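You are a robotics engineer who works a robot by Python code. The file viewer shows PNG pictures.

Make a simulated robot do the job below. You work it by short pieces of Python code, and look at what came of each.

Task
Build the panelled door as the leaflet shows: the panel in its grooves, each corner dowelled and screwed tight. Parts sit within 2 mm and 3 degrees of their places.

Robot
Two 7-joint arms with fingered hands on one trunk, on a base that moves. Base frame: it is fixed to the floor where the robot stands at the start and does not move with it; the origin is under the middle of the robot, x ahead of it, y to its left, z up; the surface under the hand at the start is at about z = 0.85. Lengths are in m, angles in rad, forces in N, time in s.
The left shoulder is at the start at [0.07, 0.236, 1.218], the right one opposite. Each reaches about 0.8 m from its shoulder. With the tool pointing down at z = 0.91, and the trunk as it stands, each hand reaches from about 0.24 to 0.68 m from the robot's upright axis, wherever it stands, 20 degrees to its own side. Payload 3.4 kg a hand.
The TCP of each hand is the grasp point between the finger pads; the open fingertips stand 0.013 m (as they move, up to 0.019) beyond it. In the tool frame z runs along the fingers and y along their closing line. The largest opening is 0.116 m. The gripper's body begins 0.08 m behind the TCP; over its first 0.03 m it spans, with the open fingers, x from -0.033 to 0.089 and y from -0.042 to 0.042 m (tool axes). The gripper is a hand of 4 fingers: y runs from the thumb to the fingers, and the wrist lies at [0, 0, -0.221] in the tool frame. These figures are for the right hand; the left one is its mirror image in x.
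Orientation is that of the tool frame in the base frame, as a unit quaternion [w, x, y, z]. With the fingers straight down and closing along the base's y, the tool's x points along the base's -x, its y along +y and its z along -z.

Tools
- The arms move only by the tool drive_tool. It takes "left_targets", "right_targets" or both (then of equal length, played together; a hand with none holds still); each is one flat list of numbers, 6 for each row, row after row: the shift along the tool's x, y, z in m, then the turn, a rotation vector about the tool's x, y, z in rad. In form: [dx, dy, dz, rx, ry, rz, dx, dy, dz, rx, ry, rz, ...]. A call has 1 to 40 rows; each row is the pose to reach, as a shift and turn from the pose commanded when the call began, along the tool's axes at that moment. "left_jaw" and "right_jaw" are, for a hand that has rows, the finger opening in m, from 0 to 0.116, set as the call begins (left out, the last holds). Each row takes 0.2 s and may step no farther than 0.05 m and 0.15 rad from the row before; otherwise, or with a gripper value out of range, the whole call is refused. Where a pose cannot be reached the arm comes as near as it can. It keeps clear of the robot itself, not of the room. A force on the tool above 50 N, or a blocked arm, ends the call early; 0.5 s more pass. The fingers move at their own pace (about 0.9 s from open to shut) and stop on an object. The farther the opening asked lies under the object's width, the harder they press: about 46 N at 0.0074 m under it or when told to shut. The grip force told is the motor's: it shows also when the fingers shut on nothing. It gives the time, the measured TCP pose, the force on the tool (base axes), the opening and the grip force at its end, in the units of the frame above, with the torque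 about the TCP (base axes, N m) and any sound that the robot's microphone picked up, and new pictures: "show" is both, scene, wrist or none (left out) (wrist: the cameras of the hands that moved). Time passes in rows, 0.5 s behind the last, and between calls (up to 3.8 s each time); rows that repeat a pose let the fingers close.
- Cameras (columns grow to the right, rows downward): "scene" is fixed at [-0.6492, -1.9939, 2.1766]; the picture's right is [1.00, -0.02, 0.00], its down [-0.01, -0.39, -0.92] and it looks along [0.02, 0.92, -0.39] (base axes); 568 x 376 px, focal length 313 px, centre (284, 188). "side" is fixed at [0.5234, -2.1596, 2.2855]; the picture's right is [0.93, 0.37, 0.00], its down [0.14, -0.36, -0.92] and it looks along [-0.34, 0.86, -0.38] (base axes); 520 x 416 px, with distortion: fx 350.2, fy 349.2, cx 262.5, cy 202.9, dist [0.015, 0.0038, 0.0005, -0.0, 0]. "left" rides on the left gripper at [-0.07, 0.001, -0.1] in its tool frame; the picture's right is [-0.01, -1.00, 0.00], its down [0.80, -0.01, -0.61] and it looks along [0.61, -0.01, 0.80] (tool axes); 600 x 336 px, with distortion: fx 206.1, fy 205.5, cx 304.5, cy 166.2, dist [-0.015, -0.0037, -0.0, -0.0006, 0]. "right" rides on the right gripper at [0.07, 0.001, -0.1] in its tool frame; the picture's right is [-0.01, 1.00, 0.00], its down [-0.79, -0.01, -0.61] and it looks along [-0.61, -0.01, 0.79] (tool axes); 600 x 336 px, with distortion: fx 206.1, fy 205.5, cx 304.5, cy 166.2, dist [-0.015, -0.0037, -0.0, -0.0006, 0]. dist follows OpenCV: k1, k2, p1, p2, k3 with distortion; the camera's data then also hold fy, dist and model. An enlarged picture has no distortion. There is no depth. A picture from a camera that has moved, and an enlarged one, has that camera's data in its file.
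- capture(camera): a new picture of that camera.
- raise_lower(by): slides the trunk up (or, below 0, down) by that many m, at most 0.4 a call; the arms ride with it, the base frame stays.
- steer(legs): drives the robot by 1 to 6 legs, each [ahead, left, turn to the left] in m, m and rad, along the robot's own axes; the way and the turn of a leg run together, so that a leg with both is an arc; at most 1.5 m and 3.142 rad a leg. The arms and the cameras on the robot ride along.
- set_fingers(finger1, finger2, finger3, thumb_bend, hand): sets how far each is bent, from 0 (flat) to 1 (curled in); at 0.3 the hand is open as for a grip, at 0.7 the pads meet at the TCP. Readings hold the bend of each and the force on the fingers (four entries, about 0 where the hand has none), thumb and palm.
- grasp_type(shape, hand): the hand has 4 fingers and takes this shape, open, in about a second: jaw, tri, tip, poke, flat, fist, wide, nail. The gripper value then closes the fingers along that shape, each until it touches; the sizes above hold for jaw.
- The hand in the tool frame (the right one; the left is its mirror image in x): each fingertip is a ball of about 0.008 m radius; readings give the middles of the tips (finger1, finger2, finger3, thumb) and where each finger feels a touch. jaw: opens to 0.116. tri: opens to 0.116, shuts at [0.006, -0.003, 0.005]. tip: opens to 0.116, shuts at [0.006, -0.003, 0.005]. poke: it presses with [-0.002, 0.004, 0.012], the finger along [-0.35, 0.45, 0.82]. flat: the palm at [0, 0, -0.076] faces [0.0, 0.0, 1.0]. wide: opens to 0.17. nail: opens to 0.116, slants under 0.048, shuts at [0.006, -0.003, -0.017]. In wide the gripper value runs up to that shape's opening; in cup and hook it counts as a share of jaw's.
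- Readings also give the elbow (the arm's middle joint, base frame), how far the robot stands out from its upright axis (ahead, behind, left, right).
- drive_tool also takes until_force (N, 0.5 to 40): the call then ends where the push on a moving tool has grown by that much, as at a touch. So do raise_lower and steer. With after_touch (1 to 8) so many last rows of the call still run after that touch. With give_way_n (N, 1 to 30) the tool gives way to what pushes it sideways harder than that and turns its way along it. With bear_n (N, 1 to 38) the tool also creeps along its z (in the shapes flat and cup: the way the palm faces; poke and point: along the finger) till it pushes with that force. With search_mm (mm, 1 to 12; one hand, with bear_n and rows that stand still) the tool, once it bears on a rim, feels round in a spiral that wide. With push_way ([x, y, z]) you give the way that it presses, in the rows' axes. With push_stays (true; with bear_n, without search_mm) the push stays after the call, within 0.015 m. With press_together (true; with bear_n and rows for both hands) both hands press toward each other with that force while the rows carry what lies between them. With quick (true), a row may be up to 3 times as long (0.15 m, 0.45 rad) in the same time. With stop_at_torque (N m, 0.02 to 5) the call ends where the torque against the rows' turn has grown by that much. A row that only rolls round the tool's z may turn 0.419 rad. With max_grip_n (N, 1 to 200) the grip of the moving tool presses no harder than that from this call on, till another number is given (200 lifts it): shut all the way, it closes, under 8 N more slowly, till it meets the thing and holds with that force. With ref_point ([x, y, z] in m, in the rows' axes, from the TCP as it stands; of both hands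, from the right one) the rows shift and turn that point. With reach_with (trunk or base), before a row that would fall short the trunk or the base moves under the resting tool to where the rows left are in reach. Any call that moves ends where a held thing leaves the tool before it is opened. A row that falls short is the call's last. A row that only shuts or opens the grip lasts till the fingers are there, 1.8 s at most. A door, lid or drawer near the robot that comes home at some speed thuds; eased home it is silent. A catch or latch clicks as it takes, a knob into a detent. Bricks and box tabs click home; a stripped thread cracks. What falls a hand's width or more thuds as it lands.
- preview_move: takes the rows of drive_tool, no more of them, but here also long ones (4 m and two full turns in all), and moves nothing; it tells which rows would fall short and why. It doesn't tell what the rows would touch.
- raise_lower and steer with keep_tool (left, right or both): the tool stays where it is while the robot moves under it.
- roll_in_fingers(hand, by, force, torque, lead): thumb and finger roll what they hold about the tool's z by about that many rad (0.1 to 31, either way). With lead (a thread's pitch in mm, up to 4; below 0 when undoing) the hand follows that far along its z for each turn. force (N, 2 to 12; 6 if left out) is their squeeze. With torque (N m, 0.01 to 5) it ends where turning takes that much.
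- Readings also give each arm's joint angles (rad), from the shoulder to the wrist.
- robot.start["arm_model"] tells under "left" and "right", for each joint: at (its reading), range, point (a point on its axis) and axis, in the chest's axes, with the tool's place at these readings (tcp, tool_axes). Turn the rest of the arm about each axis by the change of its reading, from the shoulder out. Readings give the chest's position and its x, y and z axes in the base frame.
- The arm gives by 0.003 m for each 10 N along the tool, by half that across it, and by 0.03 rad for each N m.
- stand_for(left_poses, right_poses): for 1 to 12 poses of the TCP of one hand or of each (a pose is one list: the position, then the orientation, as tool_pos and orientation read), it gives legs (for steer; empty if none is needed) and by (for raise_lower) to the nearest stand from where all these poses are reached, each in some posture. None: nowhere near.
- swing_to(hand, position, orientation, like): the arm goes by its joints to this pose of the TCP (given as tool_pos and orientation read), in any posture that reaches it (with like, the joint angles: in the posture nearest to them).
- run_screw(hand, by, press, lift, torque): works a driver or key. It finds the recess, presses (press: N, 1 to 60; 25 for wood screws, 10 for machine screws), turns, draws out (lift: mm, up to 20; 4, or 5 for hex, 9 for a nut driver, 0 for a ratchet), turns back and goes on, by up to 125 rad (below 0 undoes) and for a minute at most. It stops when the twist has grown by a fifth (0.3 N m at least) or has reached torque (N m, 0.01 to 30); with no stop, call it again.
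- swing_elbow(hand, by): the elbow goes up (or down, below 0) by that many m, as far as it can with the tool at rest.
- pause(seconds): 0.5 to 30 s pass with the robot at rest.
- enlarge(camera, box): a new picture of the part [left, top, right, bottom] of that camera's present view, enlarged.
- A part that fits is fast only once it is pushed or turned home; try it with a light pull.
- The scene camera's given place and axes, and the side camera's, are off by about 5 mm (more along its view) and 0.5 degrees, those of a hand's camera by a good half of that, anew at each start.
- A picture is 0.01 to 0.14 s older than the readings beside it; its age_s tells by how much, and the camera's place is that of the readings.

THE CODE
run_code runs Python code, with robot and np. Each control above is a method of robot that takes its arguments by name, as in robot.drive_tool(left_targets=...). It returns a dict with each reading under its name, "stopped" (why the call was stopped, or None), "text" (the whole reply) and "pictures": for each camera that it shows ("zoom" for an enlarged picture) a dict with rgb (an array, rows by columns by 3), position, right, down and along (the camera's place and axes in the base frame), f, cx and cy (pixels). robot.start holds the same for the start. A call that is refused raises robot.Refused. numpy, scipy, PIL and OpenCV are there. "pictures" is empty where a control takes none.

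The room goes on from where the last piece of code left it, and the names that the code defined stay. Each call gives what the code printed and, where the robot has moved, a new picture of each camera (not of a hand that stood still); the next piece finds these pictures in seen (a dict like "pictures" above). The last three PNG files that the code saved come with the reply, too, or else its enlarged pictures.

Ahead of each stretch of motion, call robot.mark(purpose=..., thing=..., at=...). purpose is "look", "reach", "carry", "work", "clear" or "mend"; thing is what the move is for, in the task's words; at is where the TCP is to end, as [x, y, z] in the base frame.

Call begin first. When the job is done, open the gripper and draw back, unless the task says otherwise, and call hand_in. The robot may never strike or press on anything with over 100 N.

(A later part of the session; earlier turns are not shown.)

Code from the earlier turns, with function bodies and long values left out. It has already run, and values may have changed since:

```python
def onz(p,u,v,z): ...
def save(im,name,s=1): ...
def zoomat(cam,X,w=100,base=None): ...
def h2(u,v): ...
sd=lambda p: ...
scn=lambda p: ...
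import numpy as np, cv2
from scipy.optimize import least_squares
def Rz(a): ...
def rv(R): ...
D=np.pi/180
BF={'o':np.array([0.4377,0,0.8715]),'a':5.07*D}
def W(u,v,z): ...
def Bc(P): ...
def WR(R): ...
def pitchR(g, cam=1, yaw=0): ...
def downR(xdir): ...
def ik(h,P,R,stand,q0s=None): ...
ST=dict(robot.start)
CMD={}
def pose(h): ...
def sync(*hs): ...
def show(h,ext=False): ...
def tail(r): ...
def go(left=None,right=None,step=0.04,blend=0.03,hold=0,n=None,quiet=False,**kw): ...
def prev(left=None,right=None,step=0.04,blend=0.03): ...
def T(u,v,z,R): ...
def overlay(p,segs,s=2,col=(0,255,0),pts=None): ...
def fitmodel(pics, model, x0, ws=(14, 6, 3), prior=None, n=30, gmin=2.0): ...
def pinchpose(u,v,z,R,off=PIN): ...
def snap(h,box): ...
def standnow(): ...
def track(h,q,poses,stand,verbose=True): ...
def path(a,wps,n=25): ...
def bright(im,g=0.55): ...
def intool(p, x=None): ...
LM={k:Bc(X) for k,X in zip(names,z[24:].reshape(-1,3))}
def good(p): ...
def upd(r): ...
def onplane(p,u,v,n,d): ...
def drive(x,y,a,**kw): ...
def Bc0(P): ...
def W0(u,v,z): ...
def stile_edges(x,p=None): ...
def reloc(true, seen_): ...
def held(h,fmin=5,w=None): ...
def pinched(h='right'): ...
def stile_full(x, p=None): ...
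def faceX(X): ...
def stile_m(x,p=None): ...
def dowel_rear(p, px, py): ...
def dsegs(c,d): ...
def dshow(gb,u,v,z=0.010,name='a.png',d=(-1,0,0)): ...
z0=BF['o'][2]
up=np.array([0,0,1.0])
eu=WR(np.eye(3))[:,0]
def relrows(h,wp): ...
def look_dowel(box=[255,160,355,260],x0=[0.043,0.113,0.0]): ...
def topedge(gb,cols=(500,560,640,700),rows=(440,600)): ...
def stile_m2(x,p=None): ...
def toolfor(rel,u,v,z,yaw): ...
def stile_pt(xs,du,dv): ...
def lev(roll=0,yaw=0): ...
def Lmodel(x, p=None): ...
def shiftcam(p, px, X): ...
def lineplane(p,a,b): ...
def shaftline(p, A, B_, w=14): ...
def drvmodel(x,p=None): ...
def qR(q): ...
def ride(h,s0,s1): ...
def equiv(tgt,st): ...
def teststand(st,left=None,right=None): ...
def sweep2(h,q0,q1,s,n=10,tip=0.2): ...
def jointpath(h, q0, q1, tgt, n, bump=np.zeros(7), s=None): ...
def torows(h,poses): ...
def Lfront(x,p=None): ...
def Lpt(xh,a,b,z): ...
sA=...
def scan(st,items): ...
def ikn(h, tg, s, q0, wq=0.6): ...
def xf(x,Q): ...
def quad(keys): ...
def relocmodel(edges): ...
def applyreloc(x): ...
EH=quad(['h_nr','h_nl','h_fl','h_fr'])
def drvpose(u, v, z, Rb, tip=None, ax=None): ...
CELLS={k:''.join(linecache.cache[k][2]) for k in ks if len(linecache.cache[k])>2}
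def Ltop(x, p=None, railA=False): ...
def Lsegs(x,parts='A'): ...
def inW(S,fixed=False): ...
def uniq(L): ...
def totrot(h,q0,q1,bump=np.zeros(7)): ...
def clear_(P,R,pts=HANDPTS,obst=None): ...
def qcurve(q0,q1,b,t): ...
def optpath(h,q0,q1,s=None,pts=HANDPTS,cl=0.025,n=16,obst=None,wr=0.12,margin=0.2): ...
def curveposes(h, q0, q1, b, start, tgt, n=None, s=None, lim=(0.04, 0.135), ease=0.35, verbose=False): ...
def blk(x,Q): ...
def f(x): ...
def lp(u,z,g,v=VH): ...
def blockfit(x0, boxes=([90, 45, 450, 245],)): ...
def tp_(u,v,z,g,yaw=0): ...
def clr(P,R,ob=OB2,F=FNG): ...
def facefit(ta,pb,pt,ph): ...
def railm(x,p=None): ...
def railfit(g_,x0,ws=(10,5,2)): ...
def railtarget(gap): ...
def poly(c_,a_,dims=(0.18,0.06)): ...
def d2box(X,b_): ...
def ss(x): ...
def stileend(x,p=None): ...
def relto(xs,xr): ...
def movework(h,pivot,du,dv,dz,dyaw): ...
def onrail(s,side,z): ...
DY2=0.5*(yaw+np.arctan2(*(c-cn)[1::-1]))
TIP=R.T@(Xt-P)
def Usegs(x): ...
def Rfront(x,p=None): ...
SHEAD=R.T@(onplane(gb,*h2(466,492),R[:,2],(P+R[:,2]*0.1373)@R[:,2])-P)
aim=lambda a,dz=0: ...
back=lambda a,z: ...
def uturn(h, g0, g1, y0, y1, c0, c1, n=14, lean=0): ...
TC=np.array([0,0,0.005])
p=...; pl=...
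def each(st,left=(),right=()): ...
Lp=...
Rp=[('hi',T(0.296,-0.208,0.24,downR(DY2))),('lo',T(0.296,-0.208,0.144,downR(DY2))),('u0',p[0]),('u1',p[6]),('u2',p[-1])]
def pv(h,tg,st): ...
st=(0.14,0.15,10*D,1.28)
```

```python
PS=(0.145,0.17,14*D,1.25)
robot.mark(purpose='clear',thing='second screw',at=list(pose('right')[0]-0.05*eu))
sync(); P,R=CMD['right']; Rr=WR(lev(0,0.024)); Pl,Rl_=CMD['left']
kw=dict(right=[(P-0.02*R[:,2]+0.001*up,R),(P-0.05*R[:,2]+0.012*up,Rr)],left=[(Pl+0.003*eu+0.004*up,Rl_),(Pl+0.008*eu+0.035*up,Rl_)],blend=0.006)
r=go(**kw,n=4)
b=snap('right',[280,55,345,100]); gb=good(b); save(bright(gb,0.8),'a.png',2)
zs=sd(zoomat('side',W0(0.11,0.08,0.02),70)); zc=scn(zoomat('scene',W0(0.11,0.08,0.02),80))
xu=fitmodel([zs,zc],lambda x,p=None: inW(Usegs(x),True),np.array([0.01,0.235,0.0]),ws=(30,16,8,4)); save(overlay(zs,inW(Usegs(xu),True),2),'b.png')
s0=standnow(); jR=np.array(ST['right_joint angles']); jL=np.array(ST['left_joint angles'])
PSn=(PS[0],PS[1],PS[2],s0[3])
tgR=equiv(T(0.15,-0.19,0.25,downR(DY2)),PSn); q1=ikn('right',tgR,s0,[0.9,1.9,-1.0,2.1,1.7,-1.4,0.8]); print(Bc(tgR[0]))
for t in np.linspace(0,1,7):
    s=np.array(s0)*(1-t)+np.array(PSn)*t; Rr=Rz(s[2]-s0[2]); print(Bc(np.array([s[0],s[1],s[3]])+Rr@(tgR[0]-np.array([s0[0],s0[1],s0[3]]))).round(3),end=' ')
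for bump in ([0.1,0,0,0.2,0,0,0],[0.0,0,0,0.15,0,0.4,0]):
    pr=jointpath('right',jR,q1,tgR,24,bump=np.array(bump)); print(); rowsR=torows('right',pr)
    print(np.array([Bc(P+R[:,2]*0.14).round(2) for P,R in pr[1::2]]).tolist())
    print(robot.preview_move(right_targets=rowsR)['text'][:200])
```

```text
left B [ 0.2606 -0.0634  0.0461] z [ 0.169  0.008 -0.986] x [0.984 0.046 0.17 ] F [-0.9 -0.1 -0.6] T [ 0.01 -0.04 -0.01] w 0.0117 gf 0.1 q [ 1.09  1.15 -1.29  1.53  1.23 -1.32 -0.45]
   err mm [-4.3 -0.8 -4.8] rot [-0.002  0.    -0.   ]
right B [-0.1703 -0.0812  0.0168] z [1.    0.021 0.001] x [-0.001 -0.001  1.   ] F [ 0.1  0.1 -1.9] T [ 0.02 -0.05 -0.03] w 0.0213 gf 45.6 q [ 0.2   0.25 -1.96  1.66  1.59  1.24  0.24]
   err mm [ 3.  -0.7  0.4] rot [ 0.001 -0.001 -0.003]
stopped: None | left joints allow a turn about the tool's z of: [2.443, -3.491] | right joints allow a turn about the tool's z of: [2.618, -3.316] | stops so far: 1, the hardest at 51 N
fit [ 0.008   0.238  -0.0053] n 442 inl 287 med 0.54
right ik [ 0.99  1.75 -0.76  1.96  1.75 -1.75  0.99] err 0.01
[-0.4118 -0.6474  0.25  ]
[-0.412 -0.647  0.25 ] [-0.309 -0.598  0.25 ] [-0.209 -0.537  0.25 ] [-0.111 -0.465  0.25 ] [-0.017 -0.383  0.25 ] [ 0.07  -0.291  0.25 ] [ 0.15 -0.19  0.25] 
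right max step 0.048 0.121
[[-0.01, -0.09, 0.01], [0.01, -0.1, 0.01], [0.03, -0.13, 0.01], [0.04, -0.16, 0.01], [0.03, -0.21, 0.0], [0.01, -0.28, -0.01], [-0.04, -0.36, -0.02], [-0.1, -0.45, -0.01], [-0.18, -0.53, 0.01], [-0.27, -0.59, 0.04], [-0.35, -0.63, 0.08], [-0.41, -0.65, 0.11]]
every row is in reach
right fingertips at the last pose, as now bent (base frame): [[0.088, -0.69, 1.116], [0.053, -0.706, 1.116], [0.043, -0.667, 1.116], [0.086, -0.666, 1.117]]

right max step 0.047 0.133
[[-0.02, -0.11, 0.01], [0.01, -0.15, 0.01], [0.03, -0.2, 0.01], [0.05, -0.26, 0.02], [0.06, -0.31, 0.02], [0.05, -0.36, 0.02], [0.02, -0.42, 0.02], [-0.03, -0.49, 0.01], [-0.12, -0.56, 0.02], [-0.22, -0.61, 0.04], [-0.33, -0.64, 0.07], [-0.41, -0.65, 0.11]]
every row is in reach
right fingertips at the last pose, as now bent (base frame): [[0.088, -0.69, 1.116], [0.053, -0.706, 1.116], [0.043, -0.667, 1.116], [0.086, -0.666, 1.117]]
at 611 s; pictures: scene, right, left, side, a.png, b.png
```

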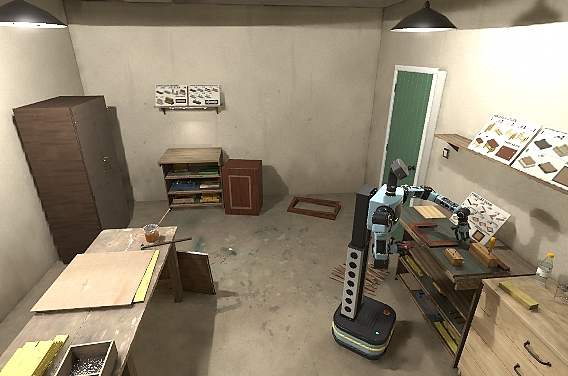

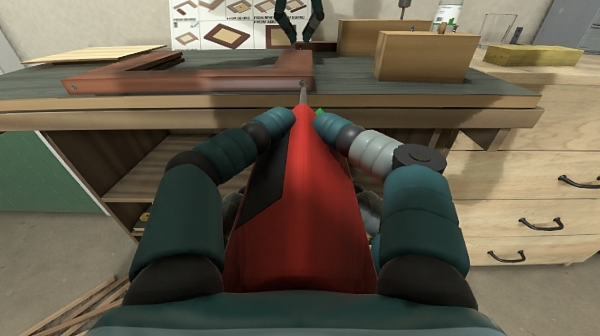

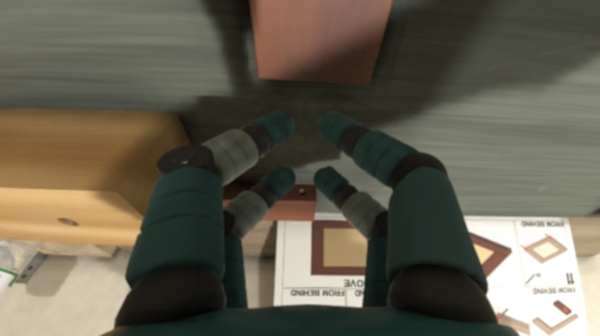

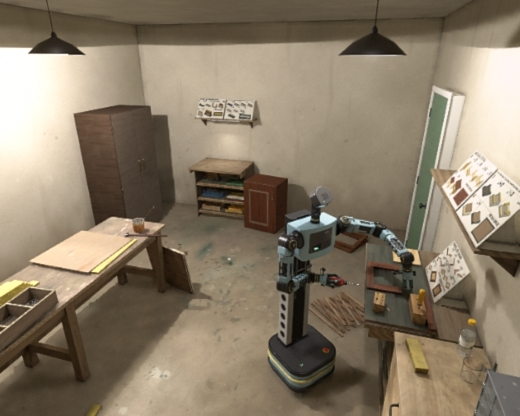

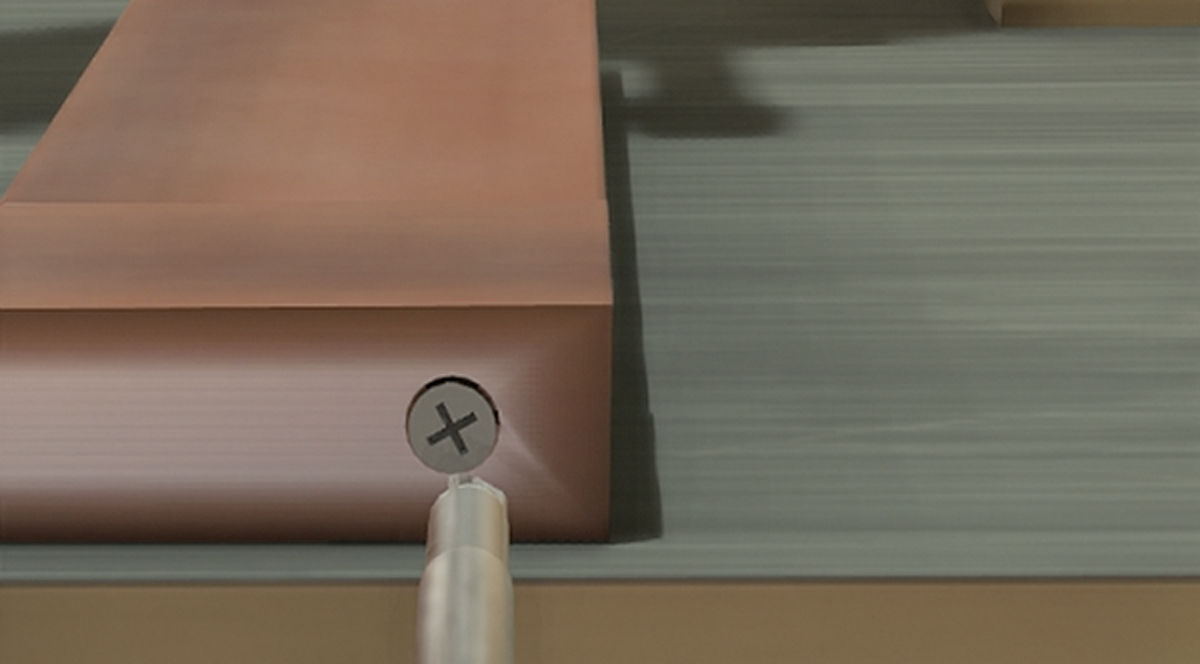

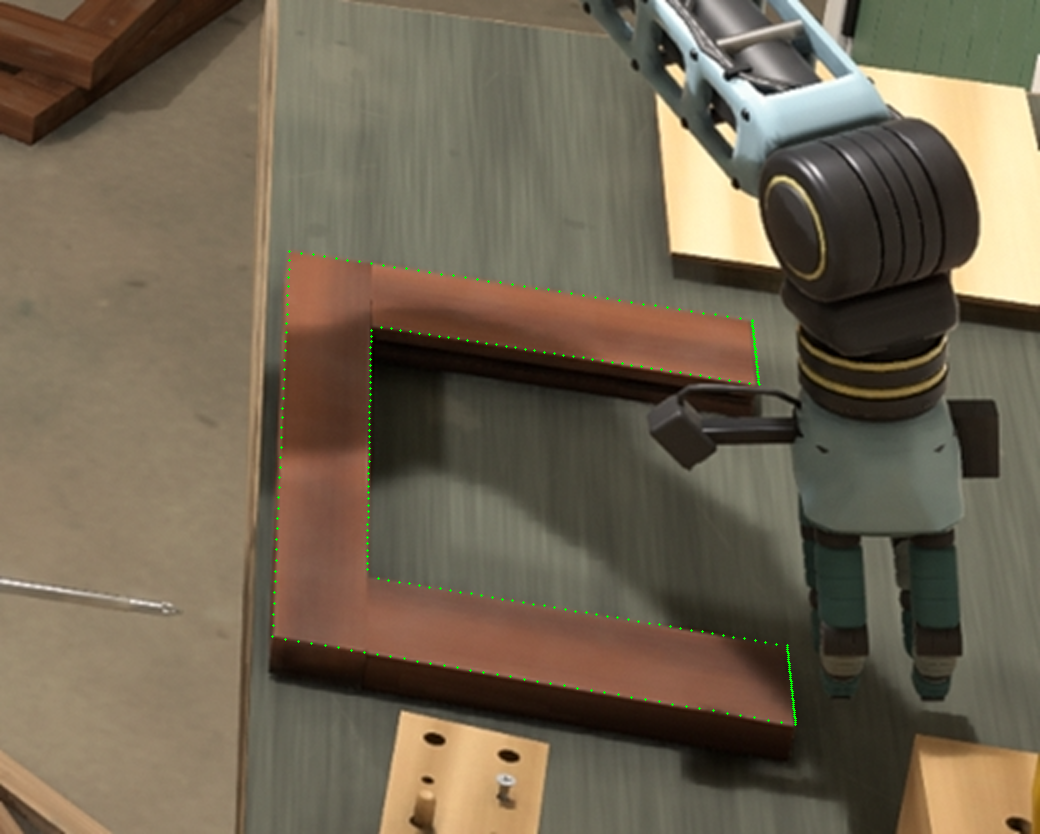

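```python
def bend(pr,off,pw=1.0):
    n=len(pr); return [(P+WR(np.eye(3))@np.array(off)*np.sin(np.pi*((i+1)/n)**pw),R) for i,(P,R) in enumerate(pr)]
def rowsof(h,poses):
    P0,R0=CMD[h]; return [float(x) for P,R in poses for x in np.r_[R0.T@(P-P0),rv(R0.T@R)]]
pr=bend(jointpath('right',jR,q1,tgR,25,bump=np.array([0.1,0,0,0.2,0,0,0])),(-0.075,0,0.03),0.75); rowsR=torows('right',pr)
print(np.array([Bc(P+R[:,2]*0.14).round(2) for P,R in pr[1::2]]).tolist())
p=uturn('right',(-0.09,0),None,90*D,270*D,(0.12,0.085),(0.235,0.135),n=7)
chain=[T(0.296,-0.208,0.24,downR(DY2)),T(0.296,-0.208,0.144,downR(DY2)),T(0.296,-0.208,0.26,downR(DY2)),T(0.03,0.085,0.08,downR(90*D))]+p
for st in (PSn,(0.145,0.17,10*D,s0[3]),(0.145,0.17,18*D,s0[3]),(0.13,0.15,12*D,s0[3])):
    r=robot.preview_move(right_targets=rowsof('right',pr+[equiv(c,st) for c in chain])); print(np.round(st,2),r['text'].split('\n')[0][:330])
    r=robot.preview_move(left_targets=rowsof('left',[equiv(c,st) for c in [pinchpose(0.26,0.43,0.026,pitchR(0,1),TC),pl[1],pl[2],pinchpose(-0.085,0.135,0.0,pitchR(0,1),TC)]])); print('   L',r['text'].split('\n')[0][:330])
```

```text
right max step 0.042 0.116
[[-0.05, -0.09, 0.03], [-0.04, -0.1, 0.03], [-0.04, -0.12, 0.04], [-0.04, -0.15, 0.04], [-0.04, -0.2, 0.03], [-0.06, -0.26, 0.02], [-0.09, -0.34, 0.01], [-0.14, -0.42, 0.01], [-0.2, -0.5, 0.02], [-0.27, -0.57, 0.04], [-0.34, -0.62, 0.07], [-0.39, -0.64, 0.1]]
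[0.14 0.17 0.24 1.25] right hand would fall short: row 35 (row 35: joint 5 at its end (1 is at the shoulder); short by 0.019 m and 1.728 rad; another posture of the arm reaches the last pose; with reach_with the robot looks for a place from which the rows are in reach)
   L every row is in reach
[0.14 0.17 0.17 1.25] every row is in reach
   L every row is in reach
[0.14 0.17 0.31 1.25] right hand would fall short: row 29, 30, 35 (row 29: joint 4 at its end (1 is at the shoulder); short by 0.074 m and 0.105 rad; another posture of the arm reaches the last pose; with reach_with the robot looks for a place from which the rows are in reach)
   L every row is in reach
[0.13 0.15 0.21 1.25] every row is in reach
   L every row is in reach
at 611 s; pictures: scene, side
```

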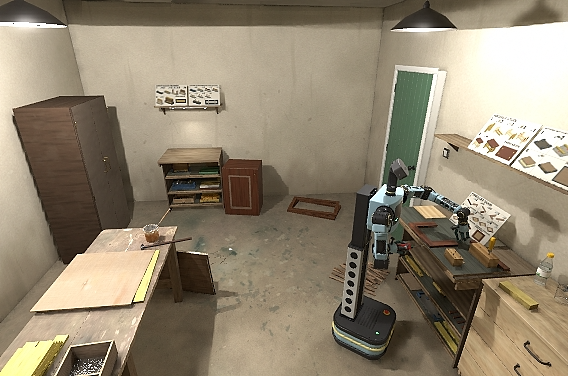

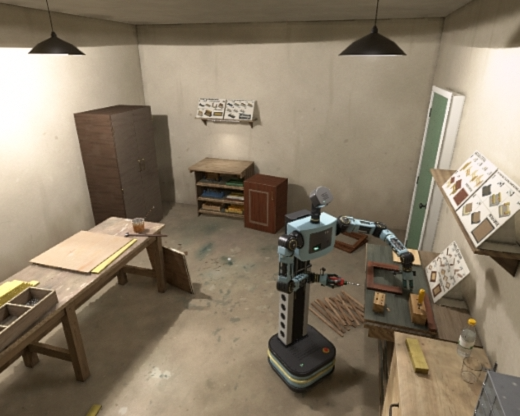

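```python
PS=(0.137,0.155,10.5*D,1.25)
pl_=path(CMD['left'],[T(0.215,-0.04,0.11,pitchR(5*D,1,-20*D))],12); pl_=pl_+[pl_[-1]]*13
rowsL=torows('left',pl_)
r=robot.preview_move(left_targets=rowsL,right_targets=rowsR); print(r['text'][:100])
assert r['text'].startswith('every row is in reach')
robot.mark(purpose='carry',thing='driver back to its holder',at=list(W(0.2962,-0.2083,0.1444)))
r=upd(robot.drive_tool(left_targets=rowsL,right_targets=rowsR)); sync(); show('right'); show('left'); print(tail(r))
assert np.linalg.norm(pose('right')[0]-pr[-1][0])<0.02 and held('right',20)
r=drive(*PS[:3]); show('right',1); show('left')
full=snap('right',[0,0,600,336]); gf_=good(full); save(overlay(gf_,inW(EH)+inW(Usegs(xu)),2),'a.png')
```

```text
left max step 0.007 0.034
every row is in reach
left fingertips at the last pose, as now bent (base frame): [[0.626, -0.042, 0
right B [-0.4109 -0.6477  0.2444] z [ 0.002  0.006 -1.   ] x [0.984 0.178 0.003] F [ 0.1 -0.5 -2.9] T [ 0.04 -0.02  0.02] w 0.0212 gf 45.9 q [ 0.63  1.88 -0.52  1.98  1.86 -1.6   0.96]
left B [ 0.2125 -0.0379  0.1056] z [ 0.083 -0.032 -0.996] x [ 0.936 -0.341  0.089] F [-0.6  0.6 -0.1] T [ 0.01 -0.   -0.01] w 0.0117 gf 0.0 q [ 1.13  1.36 -1.23  1.78  1.4  -1.43 -0.83]
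left joints allow a turn about the tool's z of: [2.094, -3.84] | right joints allow a turn about the tool's z of: [2.094, -3.84] | stops so far: 1, the hardest at 51 N
held True [56.4 59.  55.2 58.1] 0.0212
base [0.1418, 0.1548, 0.203] stopped None stops so far: 1, the hardest at 51 N
right B [ 0.1301 -0.2212  0.2435] z [-0.004  0.003 -1.   ] x [0.55  0.835 0.   ] F [-0.1  0.7 -4.4] T [ 0.01 -0.    0.01] w 0.021 gf 46.0 q [ 0.63  1.88 -0.52  1.98  1.86 -1.6   0.96]
   tips [[0.0193, 0.0125, 0.0035], [-0.0183, 0.0183, 0.003], [-0.0196, -0.0205, 0.0031], [0.0224, -0.0108, 0.0017]] bend [0.68, 0.63, 0.62, 0.66] ff [56.6, 58.8, 54.3, 0.1, 56.5, 1.8]
left B [0.1176 0.6497 0.1052] z [ 0.08   0.036 -0.996] x [0.891 0.445 0.088] F [-0.5 -0.7  0.2] T [-0.03  0.    0.02] w 0.0118 gf 0.1 q [ 1.13  1.36 -1.23  1.78  1.4  -1.43 -0.83]
at 621 s; pictures: scene, right, left, side, a.png
```

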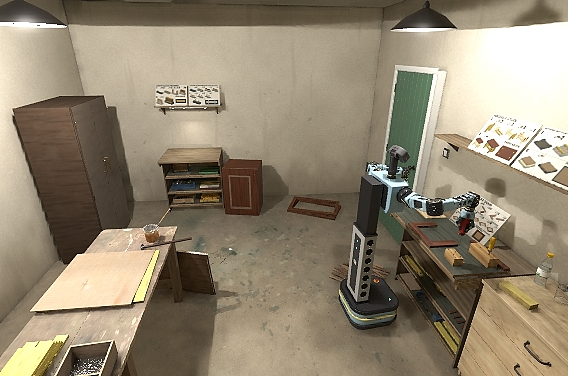

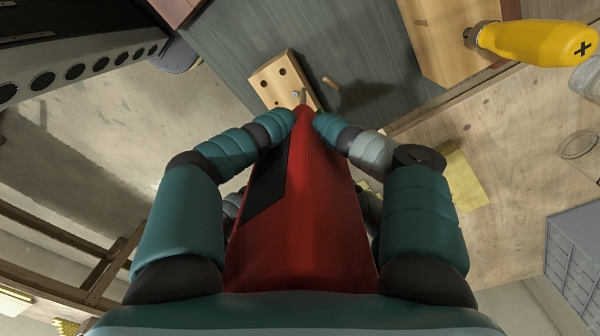

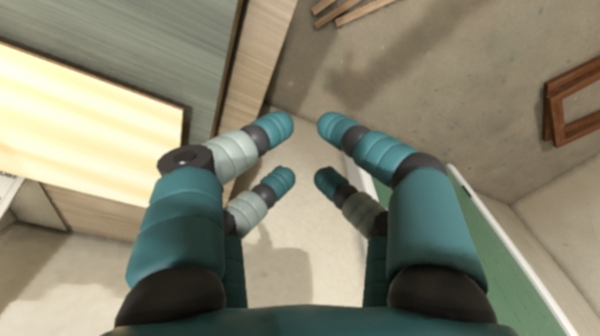

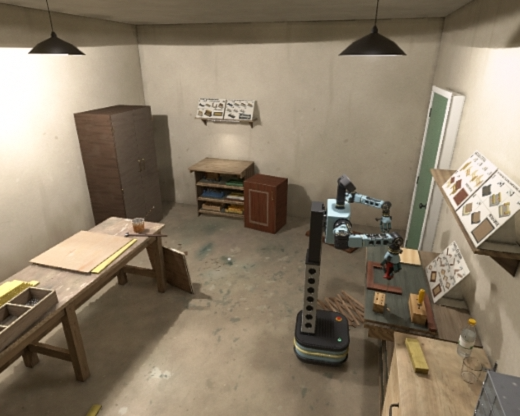

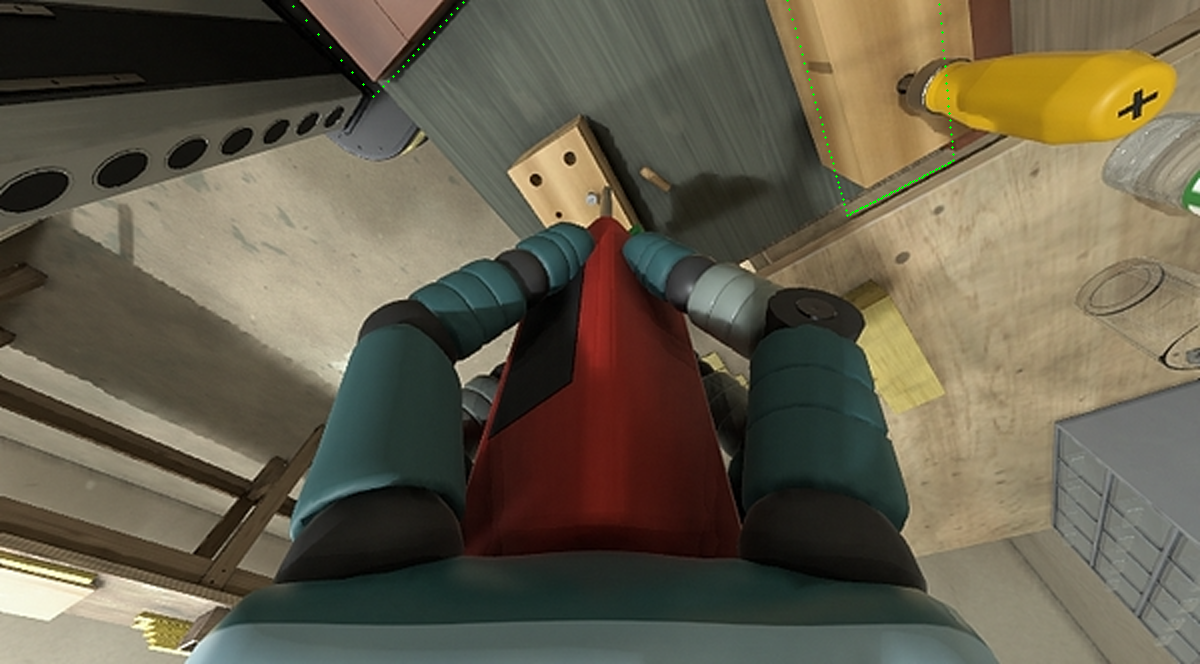

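```python
E=list(Usegs(xu))+list(EH)
g1=good(snap('right',[360,0,520,120])); g2=good(snap('right',[120,0,260,70]))
x=fitmodel([gf_],relocmodel(E),np.array([0.013,0.008,0.0]),ws=(8,5,3))
x=fitmodel([g1,g2],relocmodel(E),x,ws=(10,5,3))
save(overlay(gf_,relocmodel(E)(x),2),'a.png'); save(overlay(g1,relocmodel(E)(x),2),'b.png')
import linecache
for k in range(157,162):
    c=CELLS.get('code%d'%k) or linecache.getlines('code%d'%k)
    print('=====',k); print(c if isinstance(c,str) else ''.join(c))
```

```text
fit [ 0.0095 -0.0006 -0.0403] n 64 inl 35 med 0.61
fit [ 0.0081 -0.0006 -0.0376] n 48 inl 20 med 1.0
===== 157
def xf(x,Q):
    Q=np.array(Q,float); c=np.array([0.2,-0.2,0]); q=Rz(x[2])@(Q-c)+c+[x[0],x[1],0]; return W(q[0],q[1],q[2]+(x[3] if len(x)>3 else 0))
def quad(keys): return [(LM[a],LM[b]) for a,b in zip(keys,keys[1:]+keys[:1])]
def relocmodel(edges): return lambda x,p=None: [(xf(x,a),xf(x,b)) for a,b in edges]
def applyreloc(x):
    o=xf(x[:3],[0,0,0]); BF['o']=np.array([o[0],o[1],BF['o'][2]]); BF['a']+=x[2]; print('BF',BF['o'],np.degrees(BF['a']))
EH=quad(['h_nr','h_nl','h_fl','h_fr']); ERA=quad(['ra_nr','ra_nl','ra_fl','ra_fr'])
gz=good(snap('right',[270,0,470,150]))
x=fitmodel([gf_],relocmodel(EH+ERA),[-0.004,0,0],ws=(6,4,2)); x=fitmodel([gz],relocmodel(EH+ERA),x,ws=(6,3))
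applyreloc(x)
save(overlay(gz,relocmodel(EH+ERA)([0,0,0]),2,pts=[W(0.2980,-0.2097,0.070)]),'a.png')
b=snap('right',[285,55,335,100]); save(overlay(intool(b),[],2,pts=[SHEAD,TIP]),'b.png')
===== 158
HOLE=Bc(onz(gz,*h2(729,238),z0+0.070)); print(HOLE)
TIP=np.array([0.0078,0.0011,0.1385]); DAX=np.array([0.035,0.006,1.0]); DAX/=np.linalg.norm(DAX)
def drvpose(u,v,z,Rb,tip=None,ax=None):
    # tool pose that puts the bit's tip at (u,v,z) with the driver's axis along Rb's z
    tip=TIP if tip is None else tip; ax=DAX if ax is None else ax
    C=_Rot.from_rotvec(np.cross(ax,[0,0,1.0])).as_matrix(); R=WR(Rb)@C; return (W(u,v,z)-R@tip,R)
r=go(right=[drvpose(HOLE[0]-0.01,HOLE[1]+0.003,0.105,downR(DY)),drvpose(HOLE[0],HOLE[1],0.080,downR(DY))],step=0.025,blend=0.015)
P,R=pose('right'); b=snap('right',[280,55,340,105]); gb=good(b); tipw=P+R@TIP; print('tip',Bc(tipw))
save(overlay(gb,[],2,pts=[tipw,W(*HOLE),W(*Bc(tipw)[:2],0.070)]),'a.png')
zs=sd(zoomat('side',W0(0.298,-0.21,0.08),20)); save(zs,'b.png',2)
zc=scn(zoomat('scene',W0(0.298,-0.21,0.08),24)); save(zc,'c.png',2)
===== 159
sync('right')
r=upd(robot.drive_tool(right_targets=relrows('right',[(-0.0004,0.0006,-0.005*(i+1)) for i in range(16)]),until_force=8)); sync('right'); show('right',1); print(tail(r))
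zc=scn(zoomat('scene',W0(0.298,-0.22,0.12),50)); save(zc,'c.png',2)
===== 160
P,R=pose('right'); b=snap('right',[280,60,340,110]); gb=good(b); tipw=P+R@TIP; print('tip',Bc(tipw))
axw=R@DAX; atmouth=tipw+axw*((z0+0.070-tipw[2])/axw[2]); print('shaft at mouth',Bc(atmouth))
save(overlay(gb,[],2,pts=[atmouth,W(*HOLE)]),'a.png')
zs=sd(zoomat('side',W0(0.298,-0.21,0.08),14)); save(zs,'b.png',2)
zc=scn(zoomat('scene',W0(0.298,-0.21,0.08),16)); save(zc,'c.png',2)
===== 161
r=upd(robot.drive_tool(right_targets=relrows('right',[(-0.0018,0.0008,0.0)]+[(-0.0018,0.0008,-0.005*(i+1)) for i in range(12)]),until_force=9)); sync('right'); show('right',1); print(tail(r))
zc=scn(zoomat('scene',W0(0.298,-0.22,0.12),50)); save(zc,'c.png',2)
at 621 s; pictures: a.png, b.png
```

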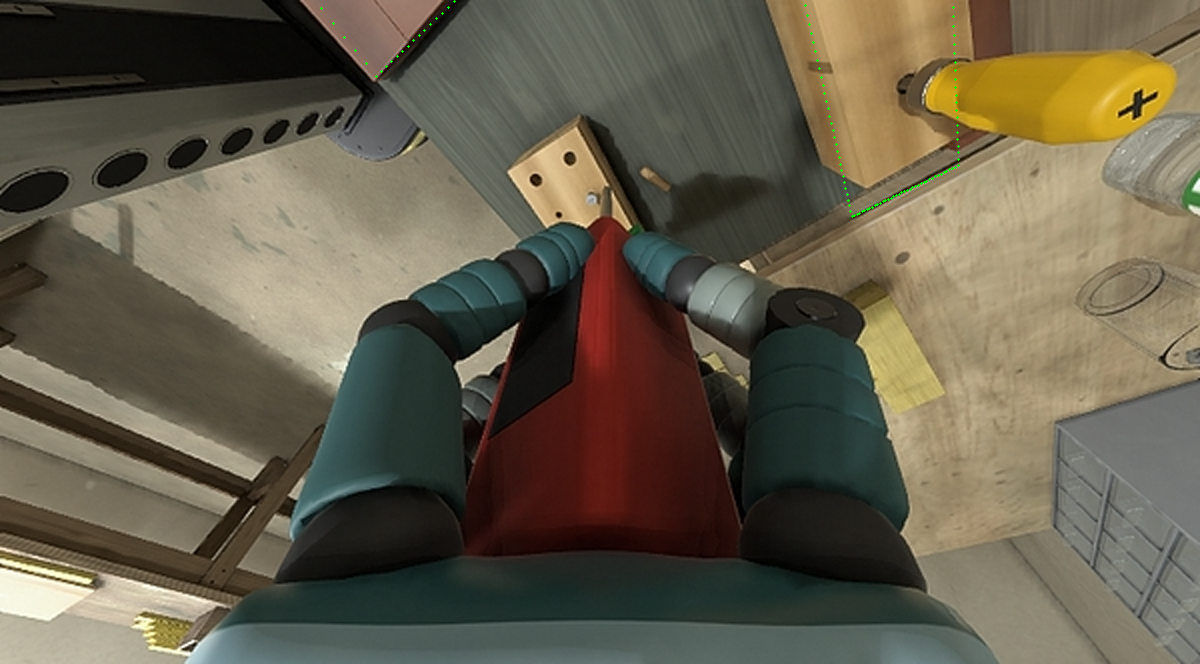

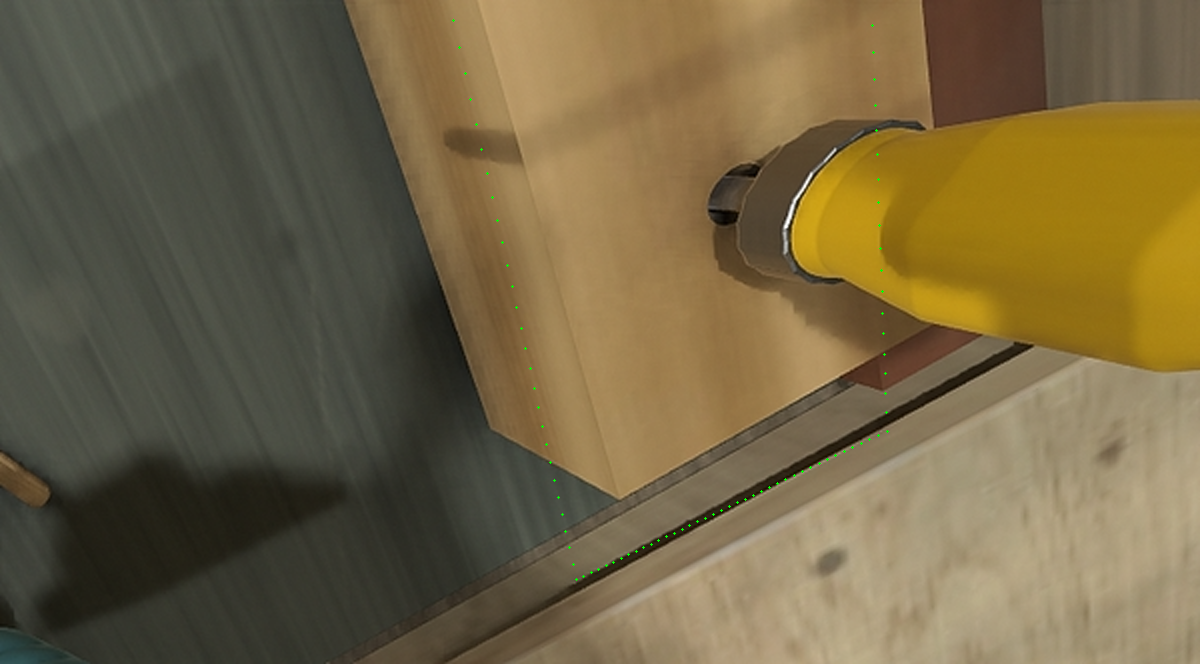

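```python
def seedreloc(pairs):
    f=lambda x: np.concatenate([(xf(x,Q)-X)[:2] for Q,X in pairs]); r=least_squares(f,[0,0,0.0]); print('seed',r.x.round(4),np.abs(r.fun).max().round(4)); return r.x
x=seedreloc([(LM['h_nr'],onz(g1,*h2(620,497),z0+0.07)),(Usegs(xu)[0][1],onz(gf_,*h2(377,78),z0+0.02))])
x=fitmodel([g1,g2],relocmodel(E),x,ws=(6,3))
save(overlay(gf_,relocmodel(E)(x),2),'a.png'); save(overlay(g1,relocmodel(E)(x),2),'b.png')
b=snap('right',[285,70,335,105]); save(overlay(intool(b),[],2,pts=[SHEAD,TIP]),'c.png')
```

```text
seed [0.0138 0.0107 0.023 ] 0.0008
fit [0.0117 0.011  0.0291] n 57 inl 51 med 0.16
at 621 s; pictures: a.png, b.png, c.png
```

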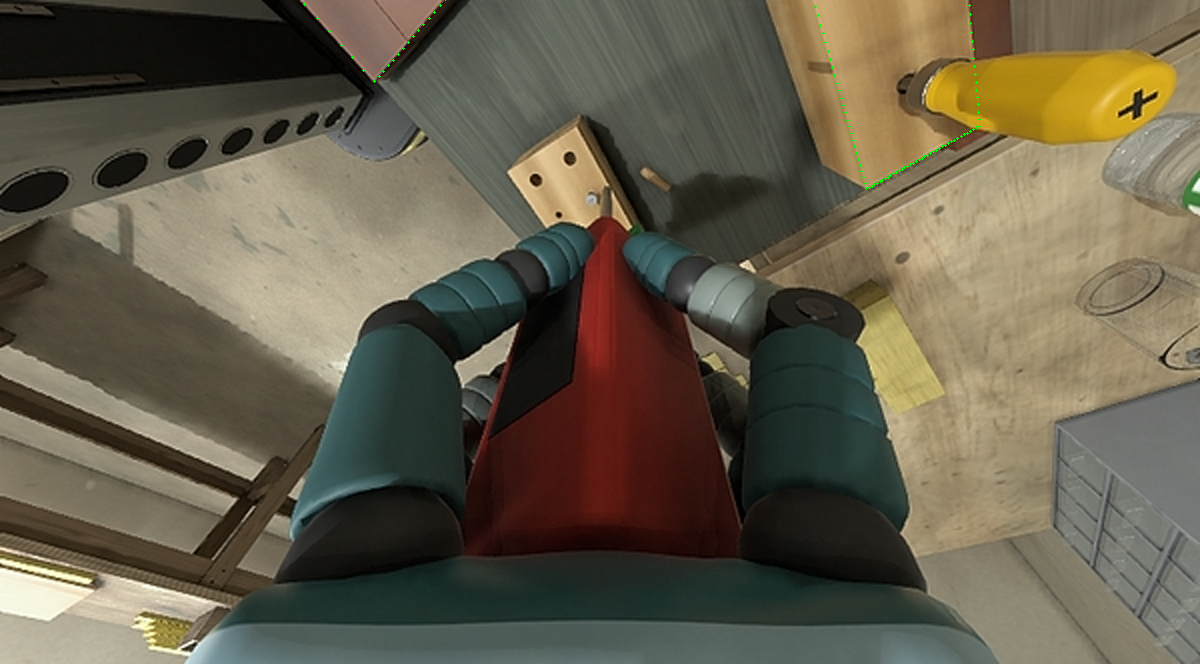

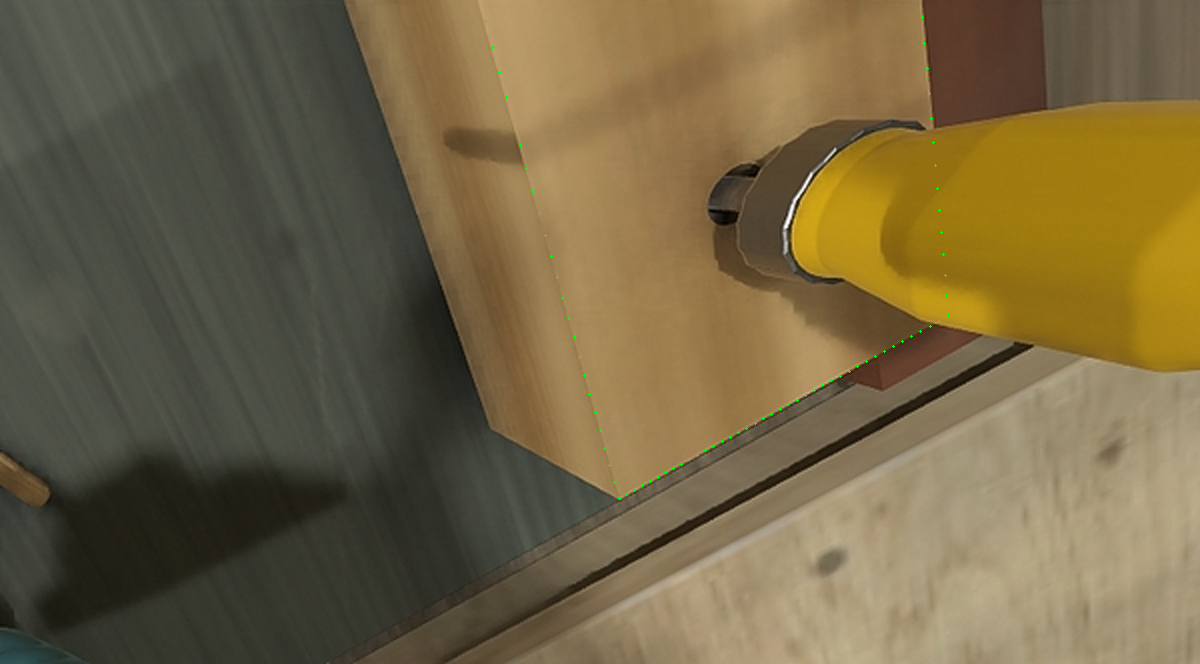

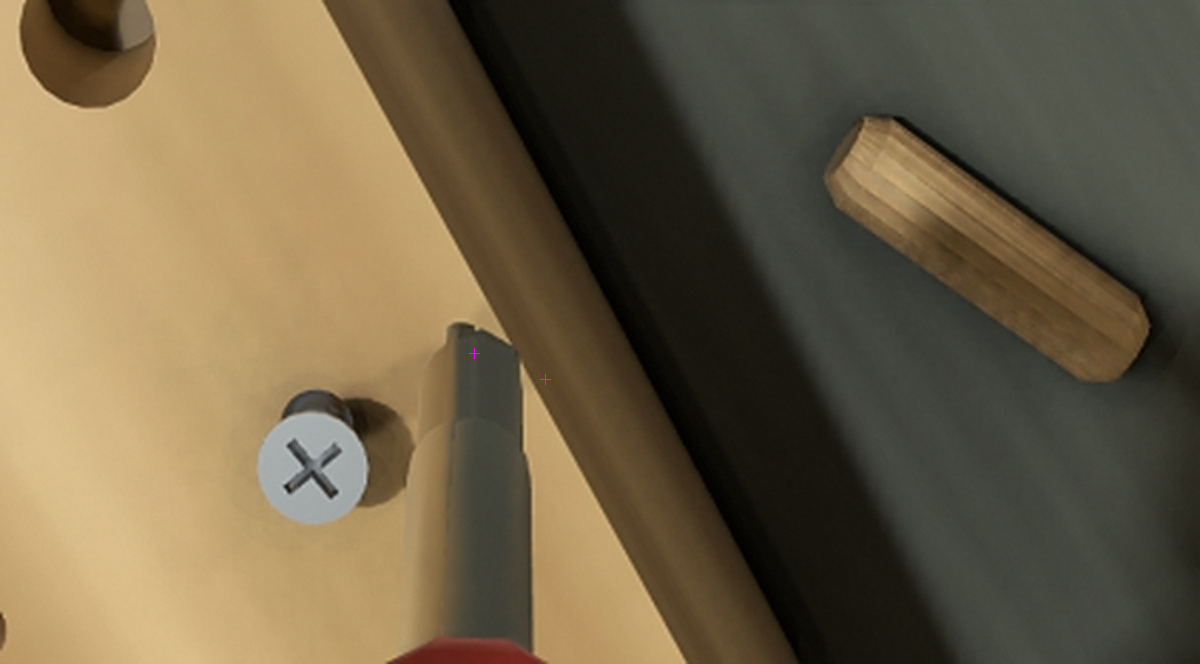

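```python
applyreloc(x); sync()
TIP=onplane(intool(b),*h2(468,332),np.array([0,0,1.0]),0.1388); print(TIP)
DAX=np.array([0.012,0.0,1.0]); DAX/=np.linalg.norm(DAX)
HOLE=np.array([0.2975,-0.2072,0.07])
kw=dict(right=[drvpose(HOLE[0]-0.015,HOLE[1]+0.003,0.104,downR(DY2)),drvpose(HOLE[0],HOLE[1],0.080,downR(DY2))],left=[T(0.17,0.44,0.11,pitchR(0,1))],step=0.025,blend=0.015)
r=prev(**kw); assert r['text'].startswith('every row is in reach')
r=go(**kw,left_jaw=0.116)
P,R=pose('right'); b=snap('right',[280,55,340,105]); gb=good(b); tipw=P+R@TIP; print('tip',Bc(tipw))
save(overlay(gb,[],2,pts=[tipw,W(*HOLE),W(*Bc(tipw)[:2],0.070)]),'a.png')
zs=sd(zoomat('side',W0(0.298,-0.21,0.08),20)); save(zs,'b.png',2)
zc=scn(zoomat('scene',W0(0.298,-0.21,0.08),24)); save(zc,'c.png',2)
```

```text
BF [ 0.4393 -0.0024  0.8715] 5.569649387956183
[ 0.0011 -0.0006  0.1388]
every row is in reach | left fingertips at the last pose, as now bent (base frame): [[0.549, 0.435, 0.977], [0.586, 0.438, 0.976], [0.584, 0.465, 0.976], [0.546, 0.462, 0.976]] | right fingertips at the last pose, as now bent (base frame): [[0.776, -0.168, 1.088], [0.764, -0.205, 1.088], [0.73, -0.188, 1.088], [0.756, -0.155, 1.089]]
left B [0.1711 0.438  0.1091] z [ 0.002  0.004 -1.   ] x [1.    0.005 0.002] F [0.9 0.7 0.4] T [ 0.01 -0.01  0.02] w 0.115 gf 0.0 q [ 1.21  0.84 -1.27  1.78  1.34 -1.64 -0.78]
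   err mm [ 1.1 -2.  -0.9] rot [ 0.004 -0.002  0.005]
right B [ 0.2992 -0.2061  0.2198] z [-0.008 -0.011 -1.   ] x [ 0.52   0.854 -0.013] F [-0.2  0.6 -2.5] T [ 0.01 -0.04  0.01] w 0.021 gf 45.8 q [ 1.3   0.96 -0.9   1.17  1.23 -1.92  0.74]
   err mm [0.8 0.9 1. ] rot [-0.     0.002 -0.002]
stopped: None | left joints allow a turn about the tool's z of: [2.094, -3.84] | right joints allow a turn about the tool's z of: [2.269, -3.665] | stops so far: 1, the hardest at 51 N
tip [ 0.2981 -0.2064  0.081 ]
at 625 s; pictures: scene, right, left, side, a.png, b.png, c.png
```

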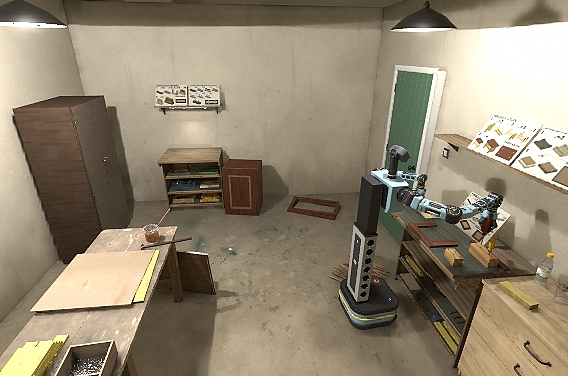

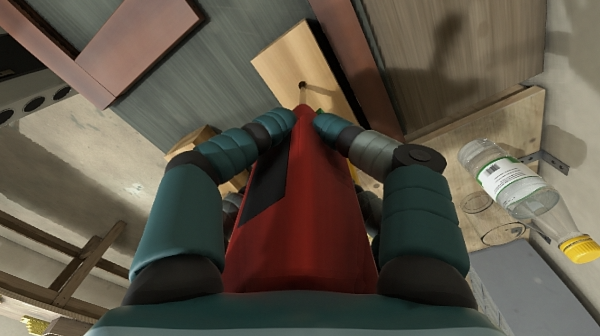

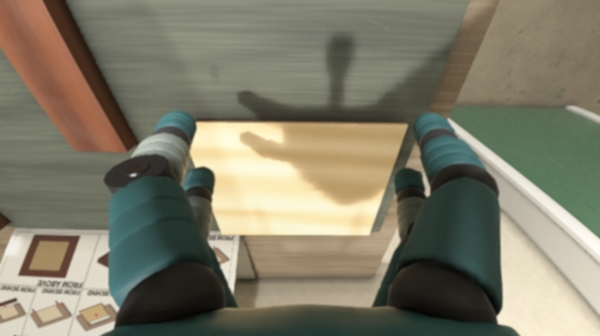

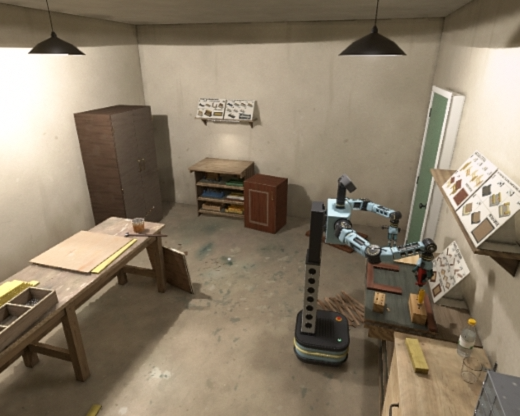

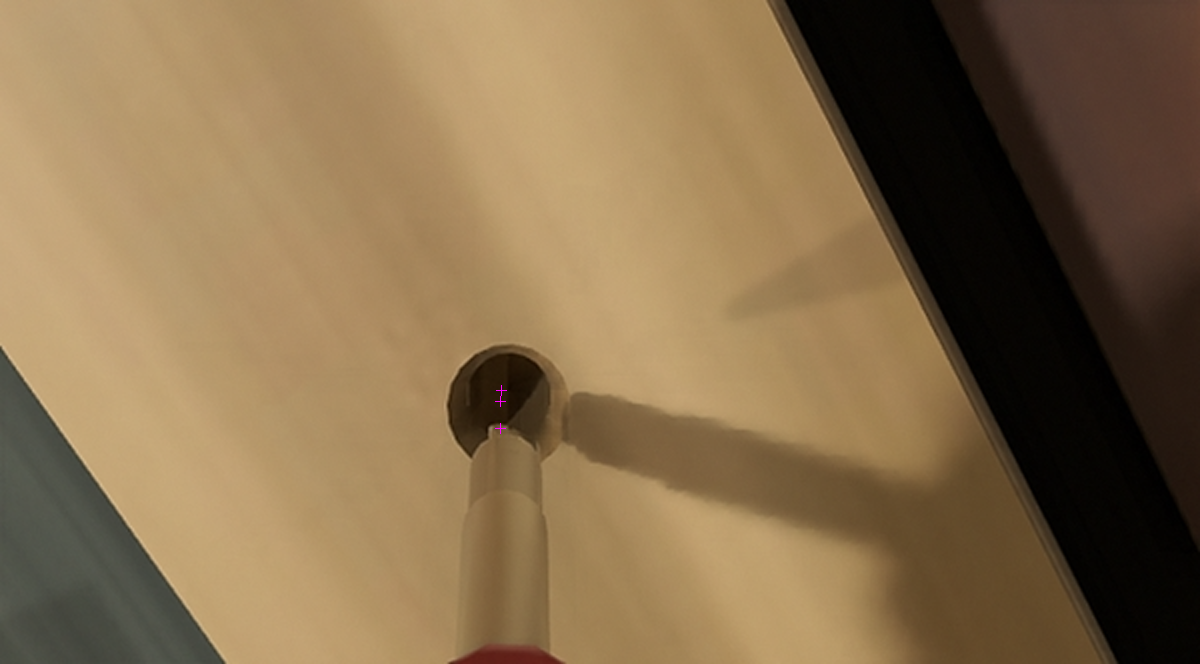

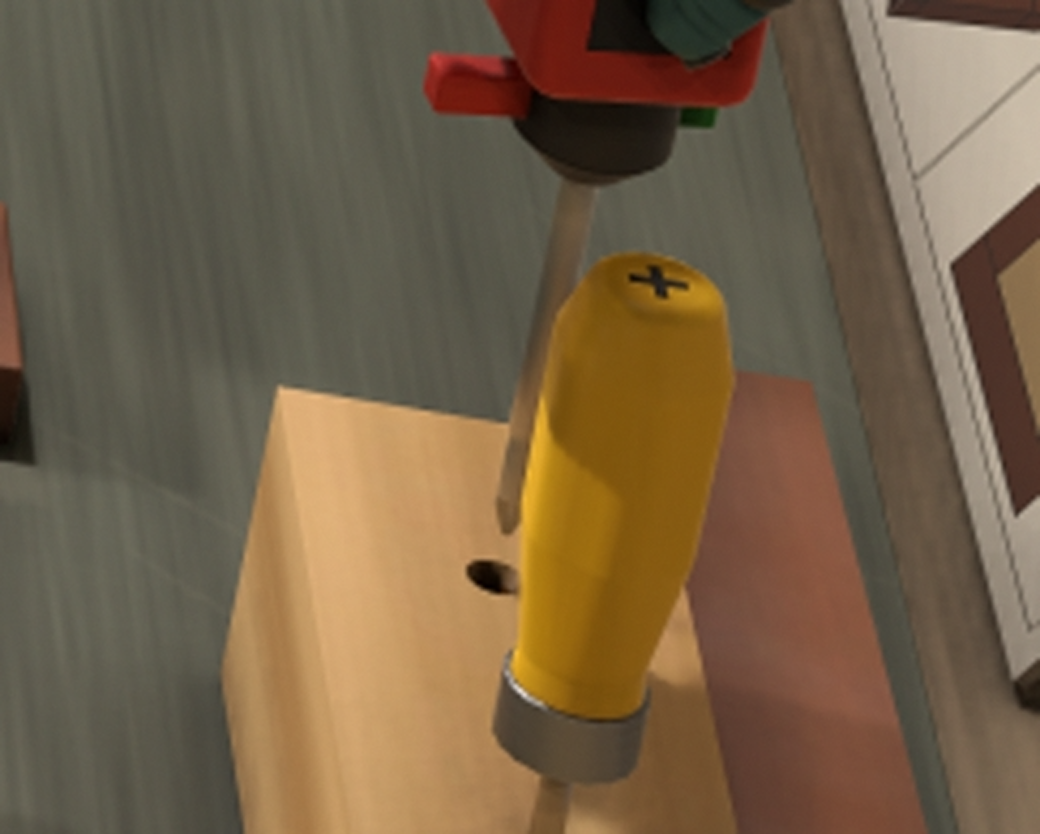

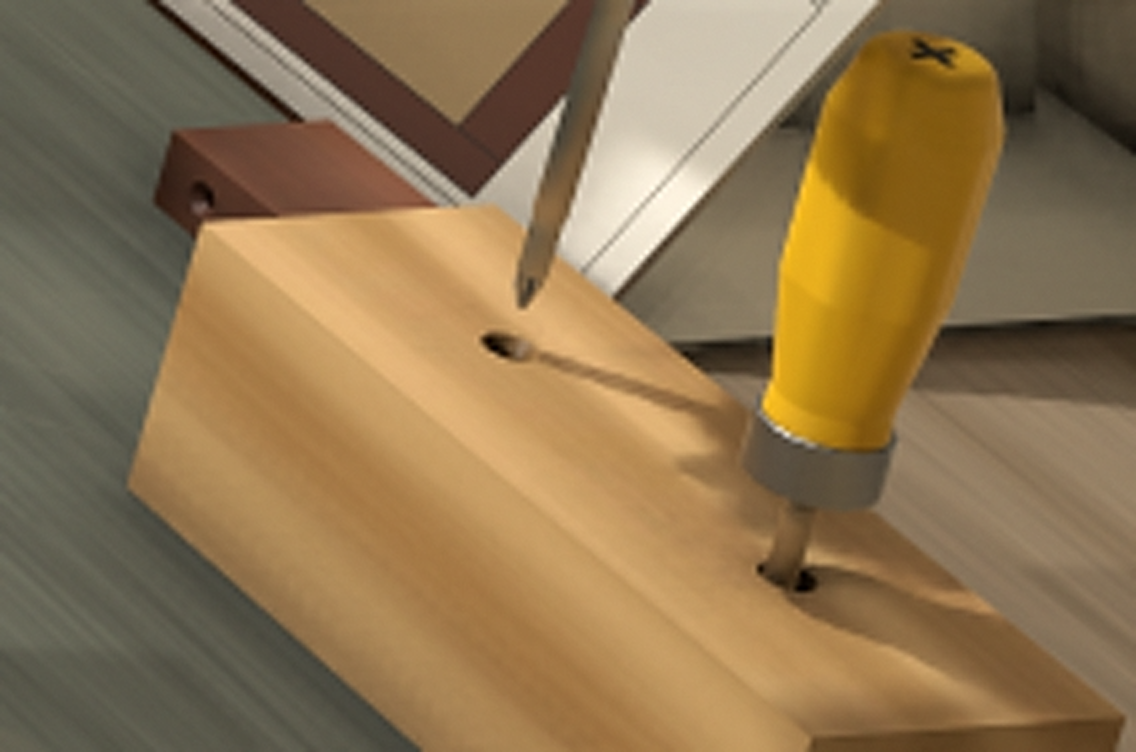

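```python
Hh=onz(gb,*h2(507,403),z0+0.070); d=(Hh-tipw)@Rz(BF['a']); print(d,Bc(Hh))
sync('right')
r=upd(robot.drive_tool(right_targets=relrows('right',[(d[0],d[1],-0.005*(i+1)) for i in range(16)]),until_force=9)); sync('right'); show('right',1); print(r['stopped'],tail(r))
zc=scn(zoomat('scene',W0(0.298,-0.22,0.12),50)); save(zc,'c.png',2)
```

```text
[-0.0001 -0.0013 -0.011 ] [ 0.2979 -0.2076  0.07  ]
right B [ 0.2999 -0.2082  0.1448] z [-0.008 -0.011 -1.   ] x [ 0.517  0.856 -0.013] F [ 0.8  0.1 -0.7] T [-0.   -0.03 -0.01] w 0.0213 gf 45.9 q [ 1.13  0.98 -0.9   1.19  1.23 -1.76  0.75]
   tips [[0.0193, 0.0125, 0.0035], [-0.0183, 0.0183, 0.003], [-0.0196, -0.0205, 0.0031], [0.0224, -0.0102, 0.002]] bend [0.68, 0.63, 0.62, 0.66] ff [55.7, 59.2, 54.8, 0.0, 58.5, 1.6]
stopped in row 16 (right hand): the force on the tool changed by as much as was asked; the commanded pose now lies on the row's line, as far along as the tool got right joints allow a turn about the tool's z of: [2.269, -3.665] | stops so far: 1, the hardest at 51 N | stopped in row 16 (right hand): the force on the tool changed by as much as was asked; the commanded pose now lies on the row's line, as far along as the tool got
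at 629 s; pictures: scene, right, side, c.png
```

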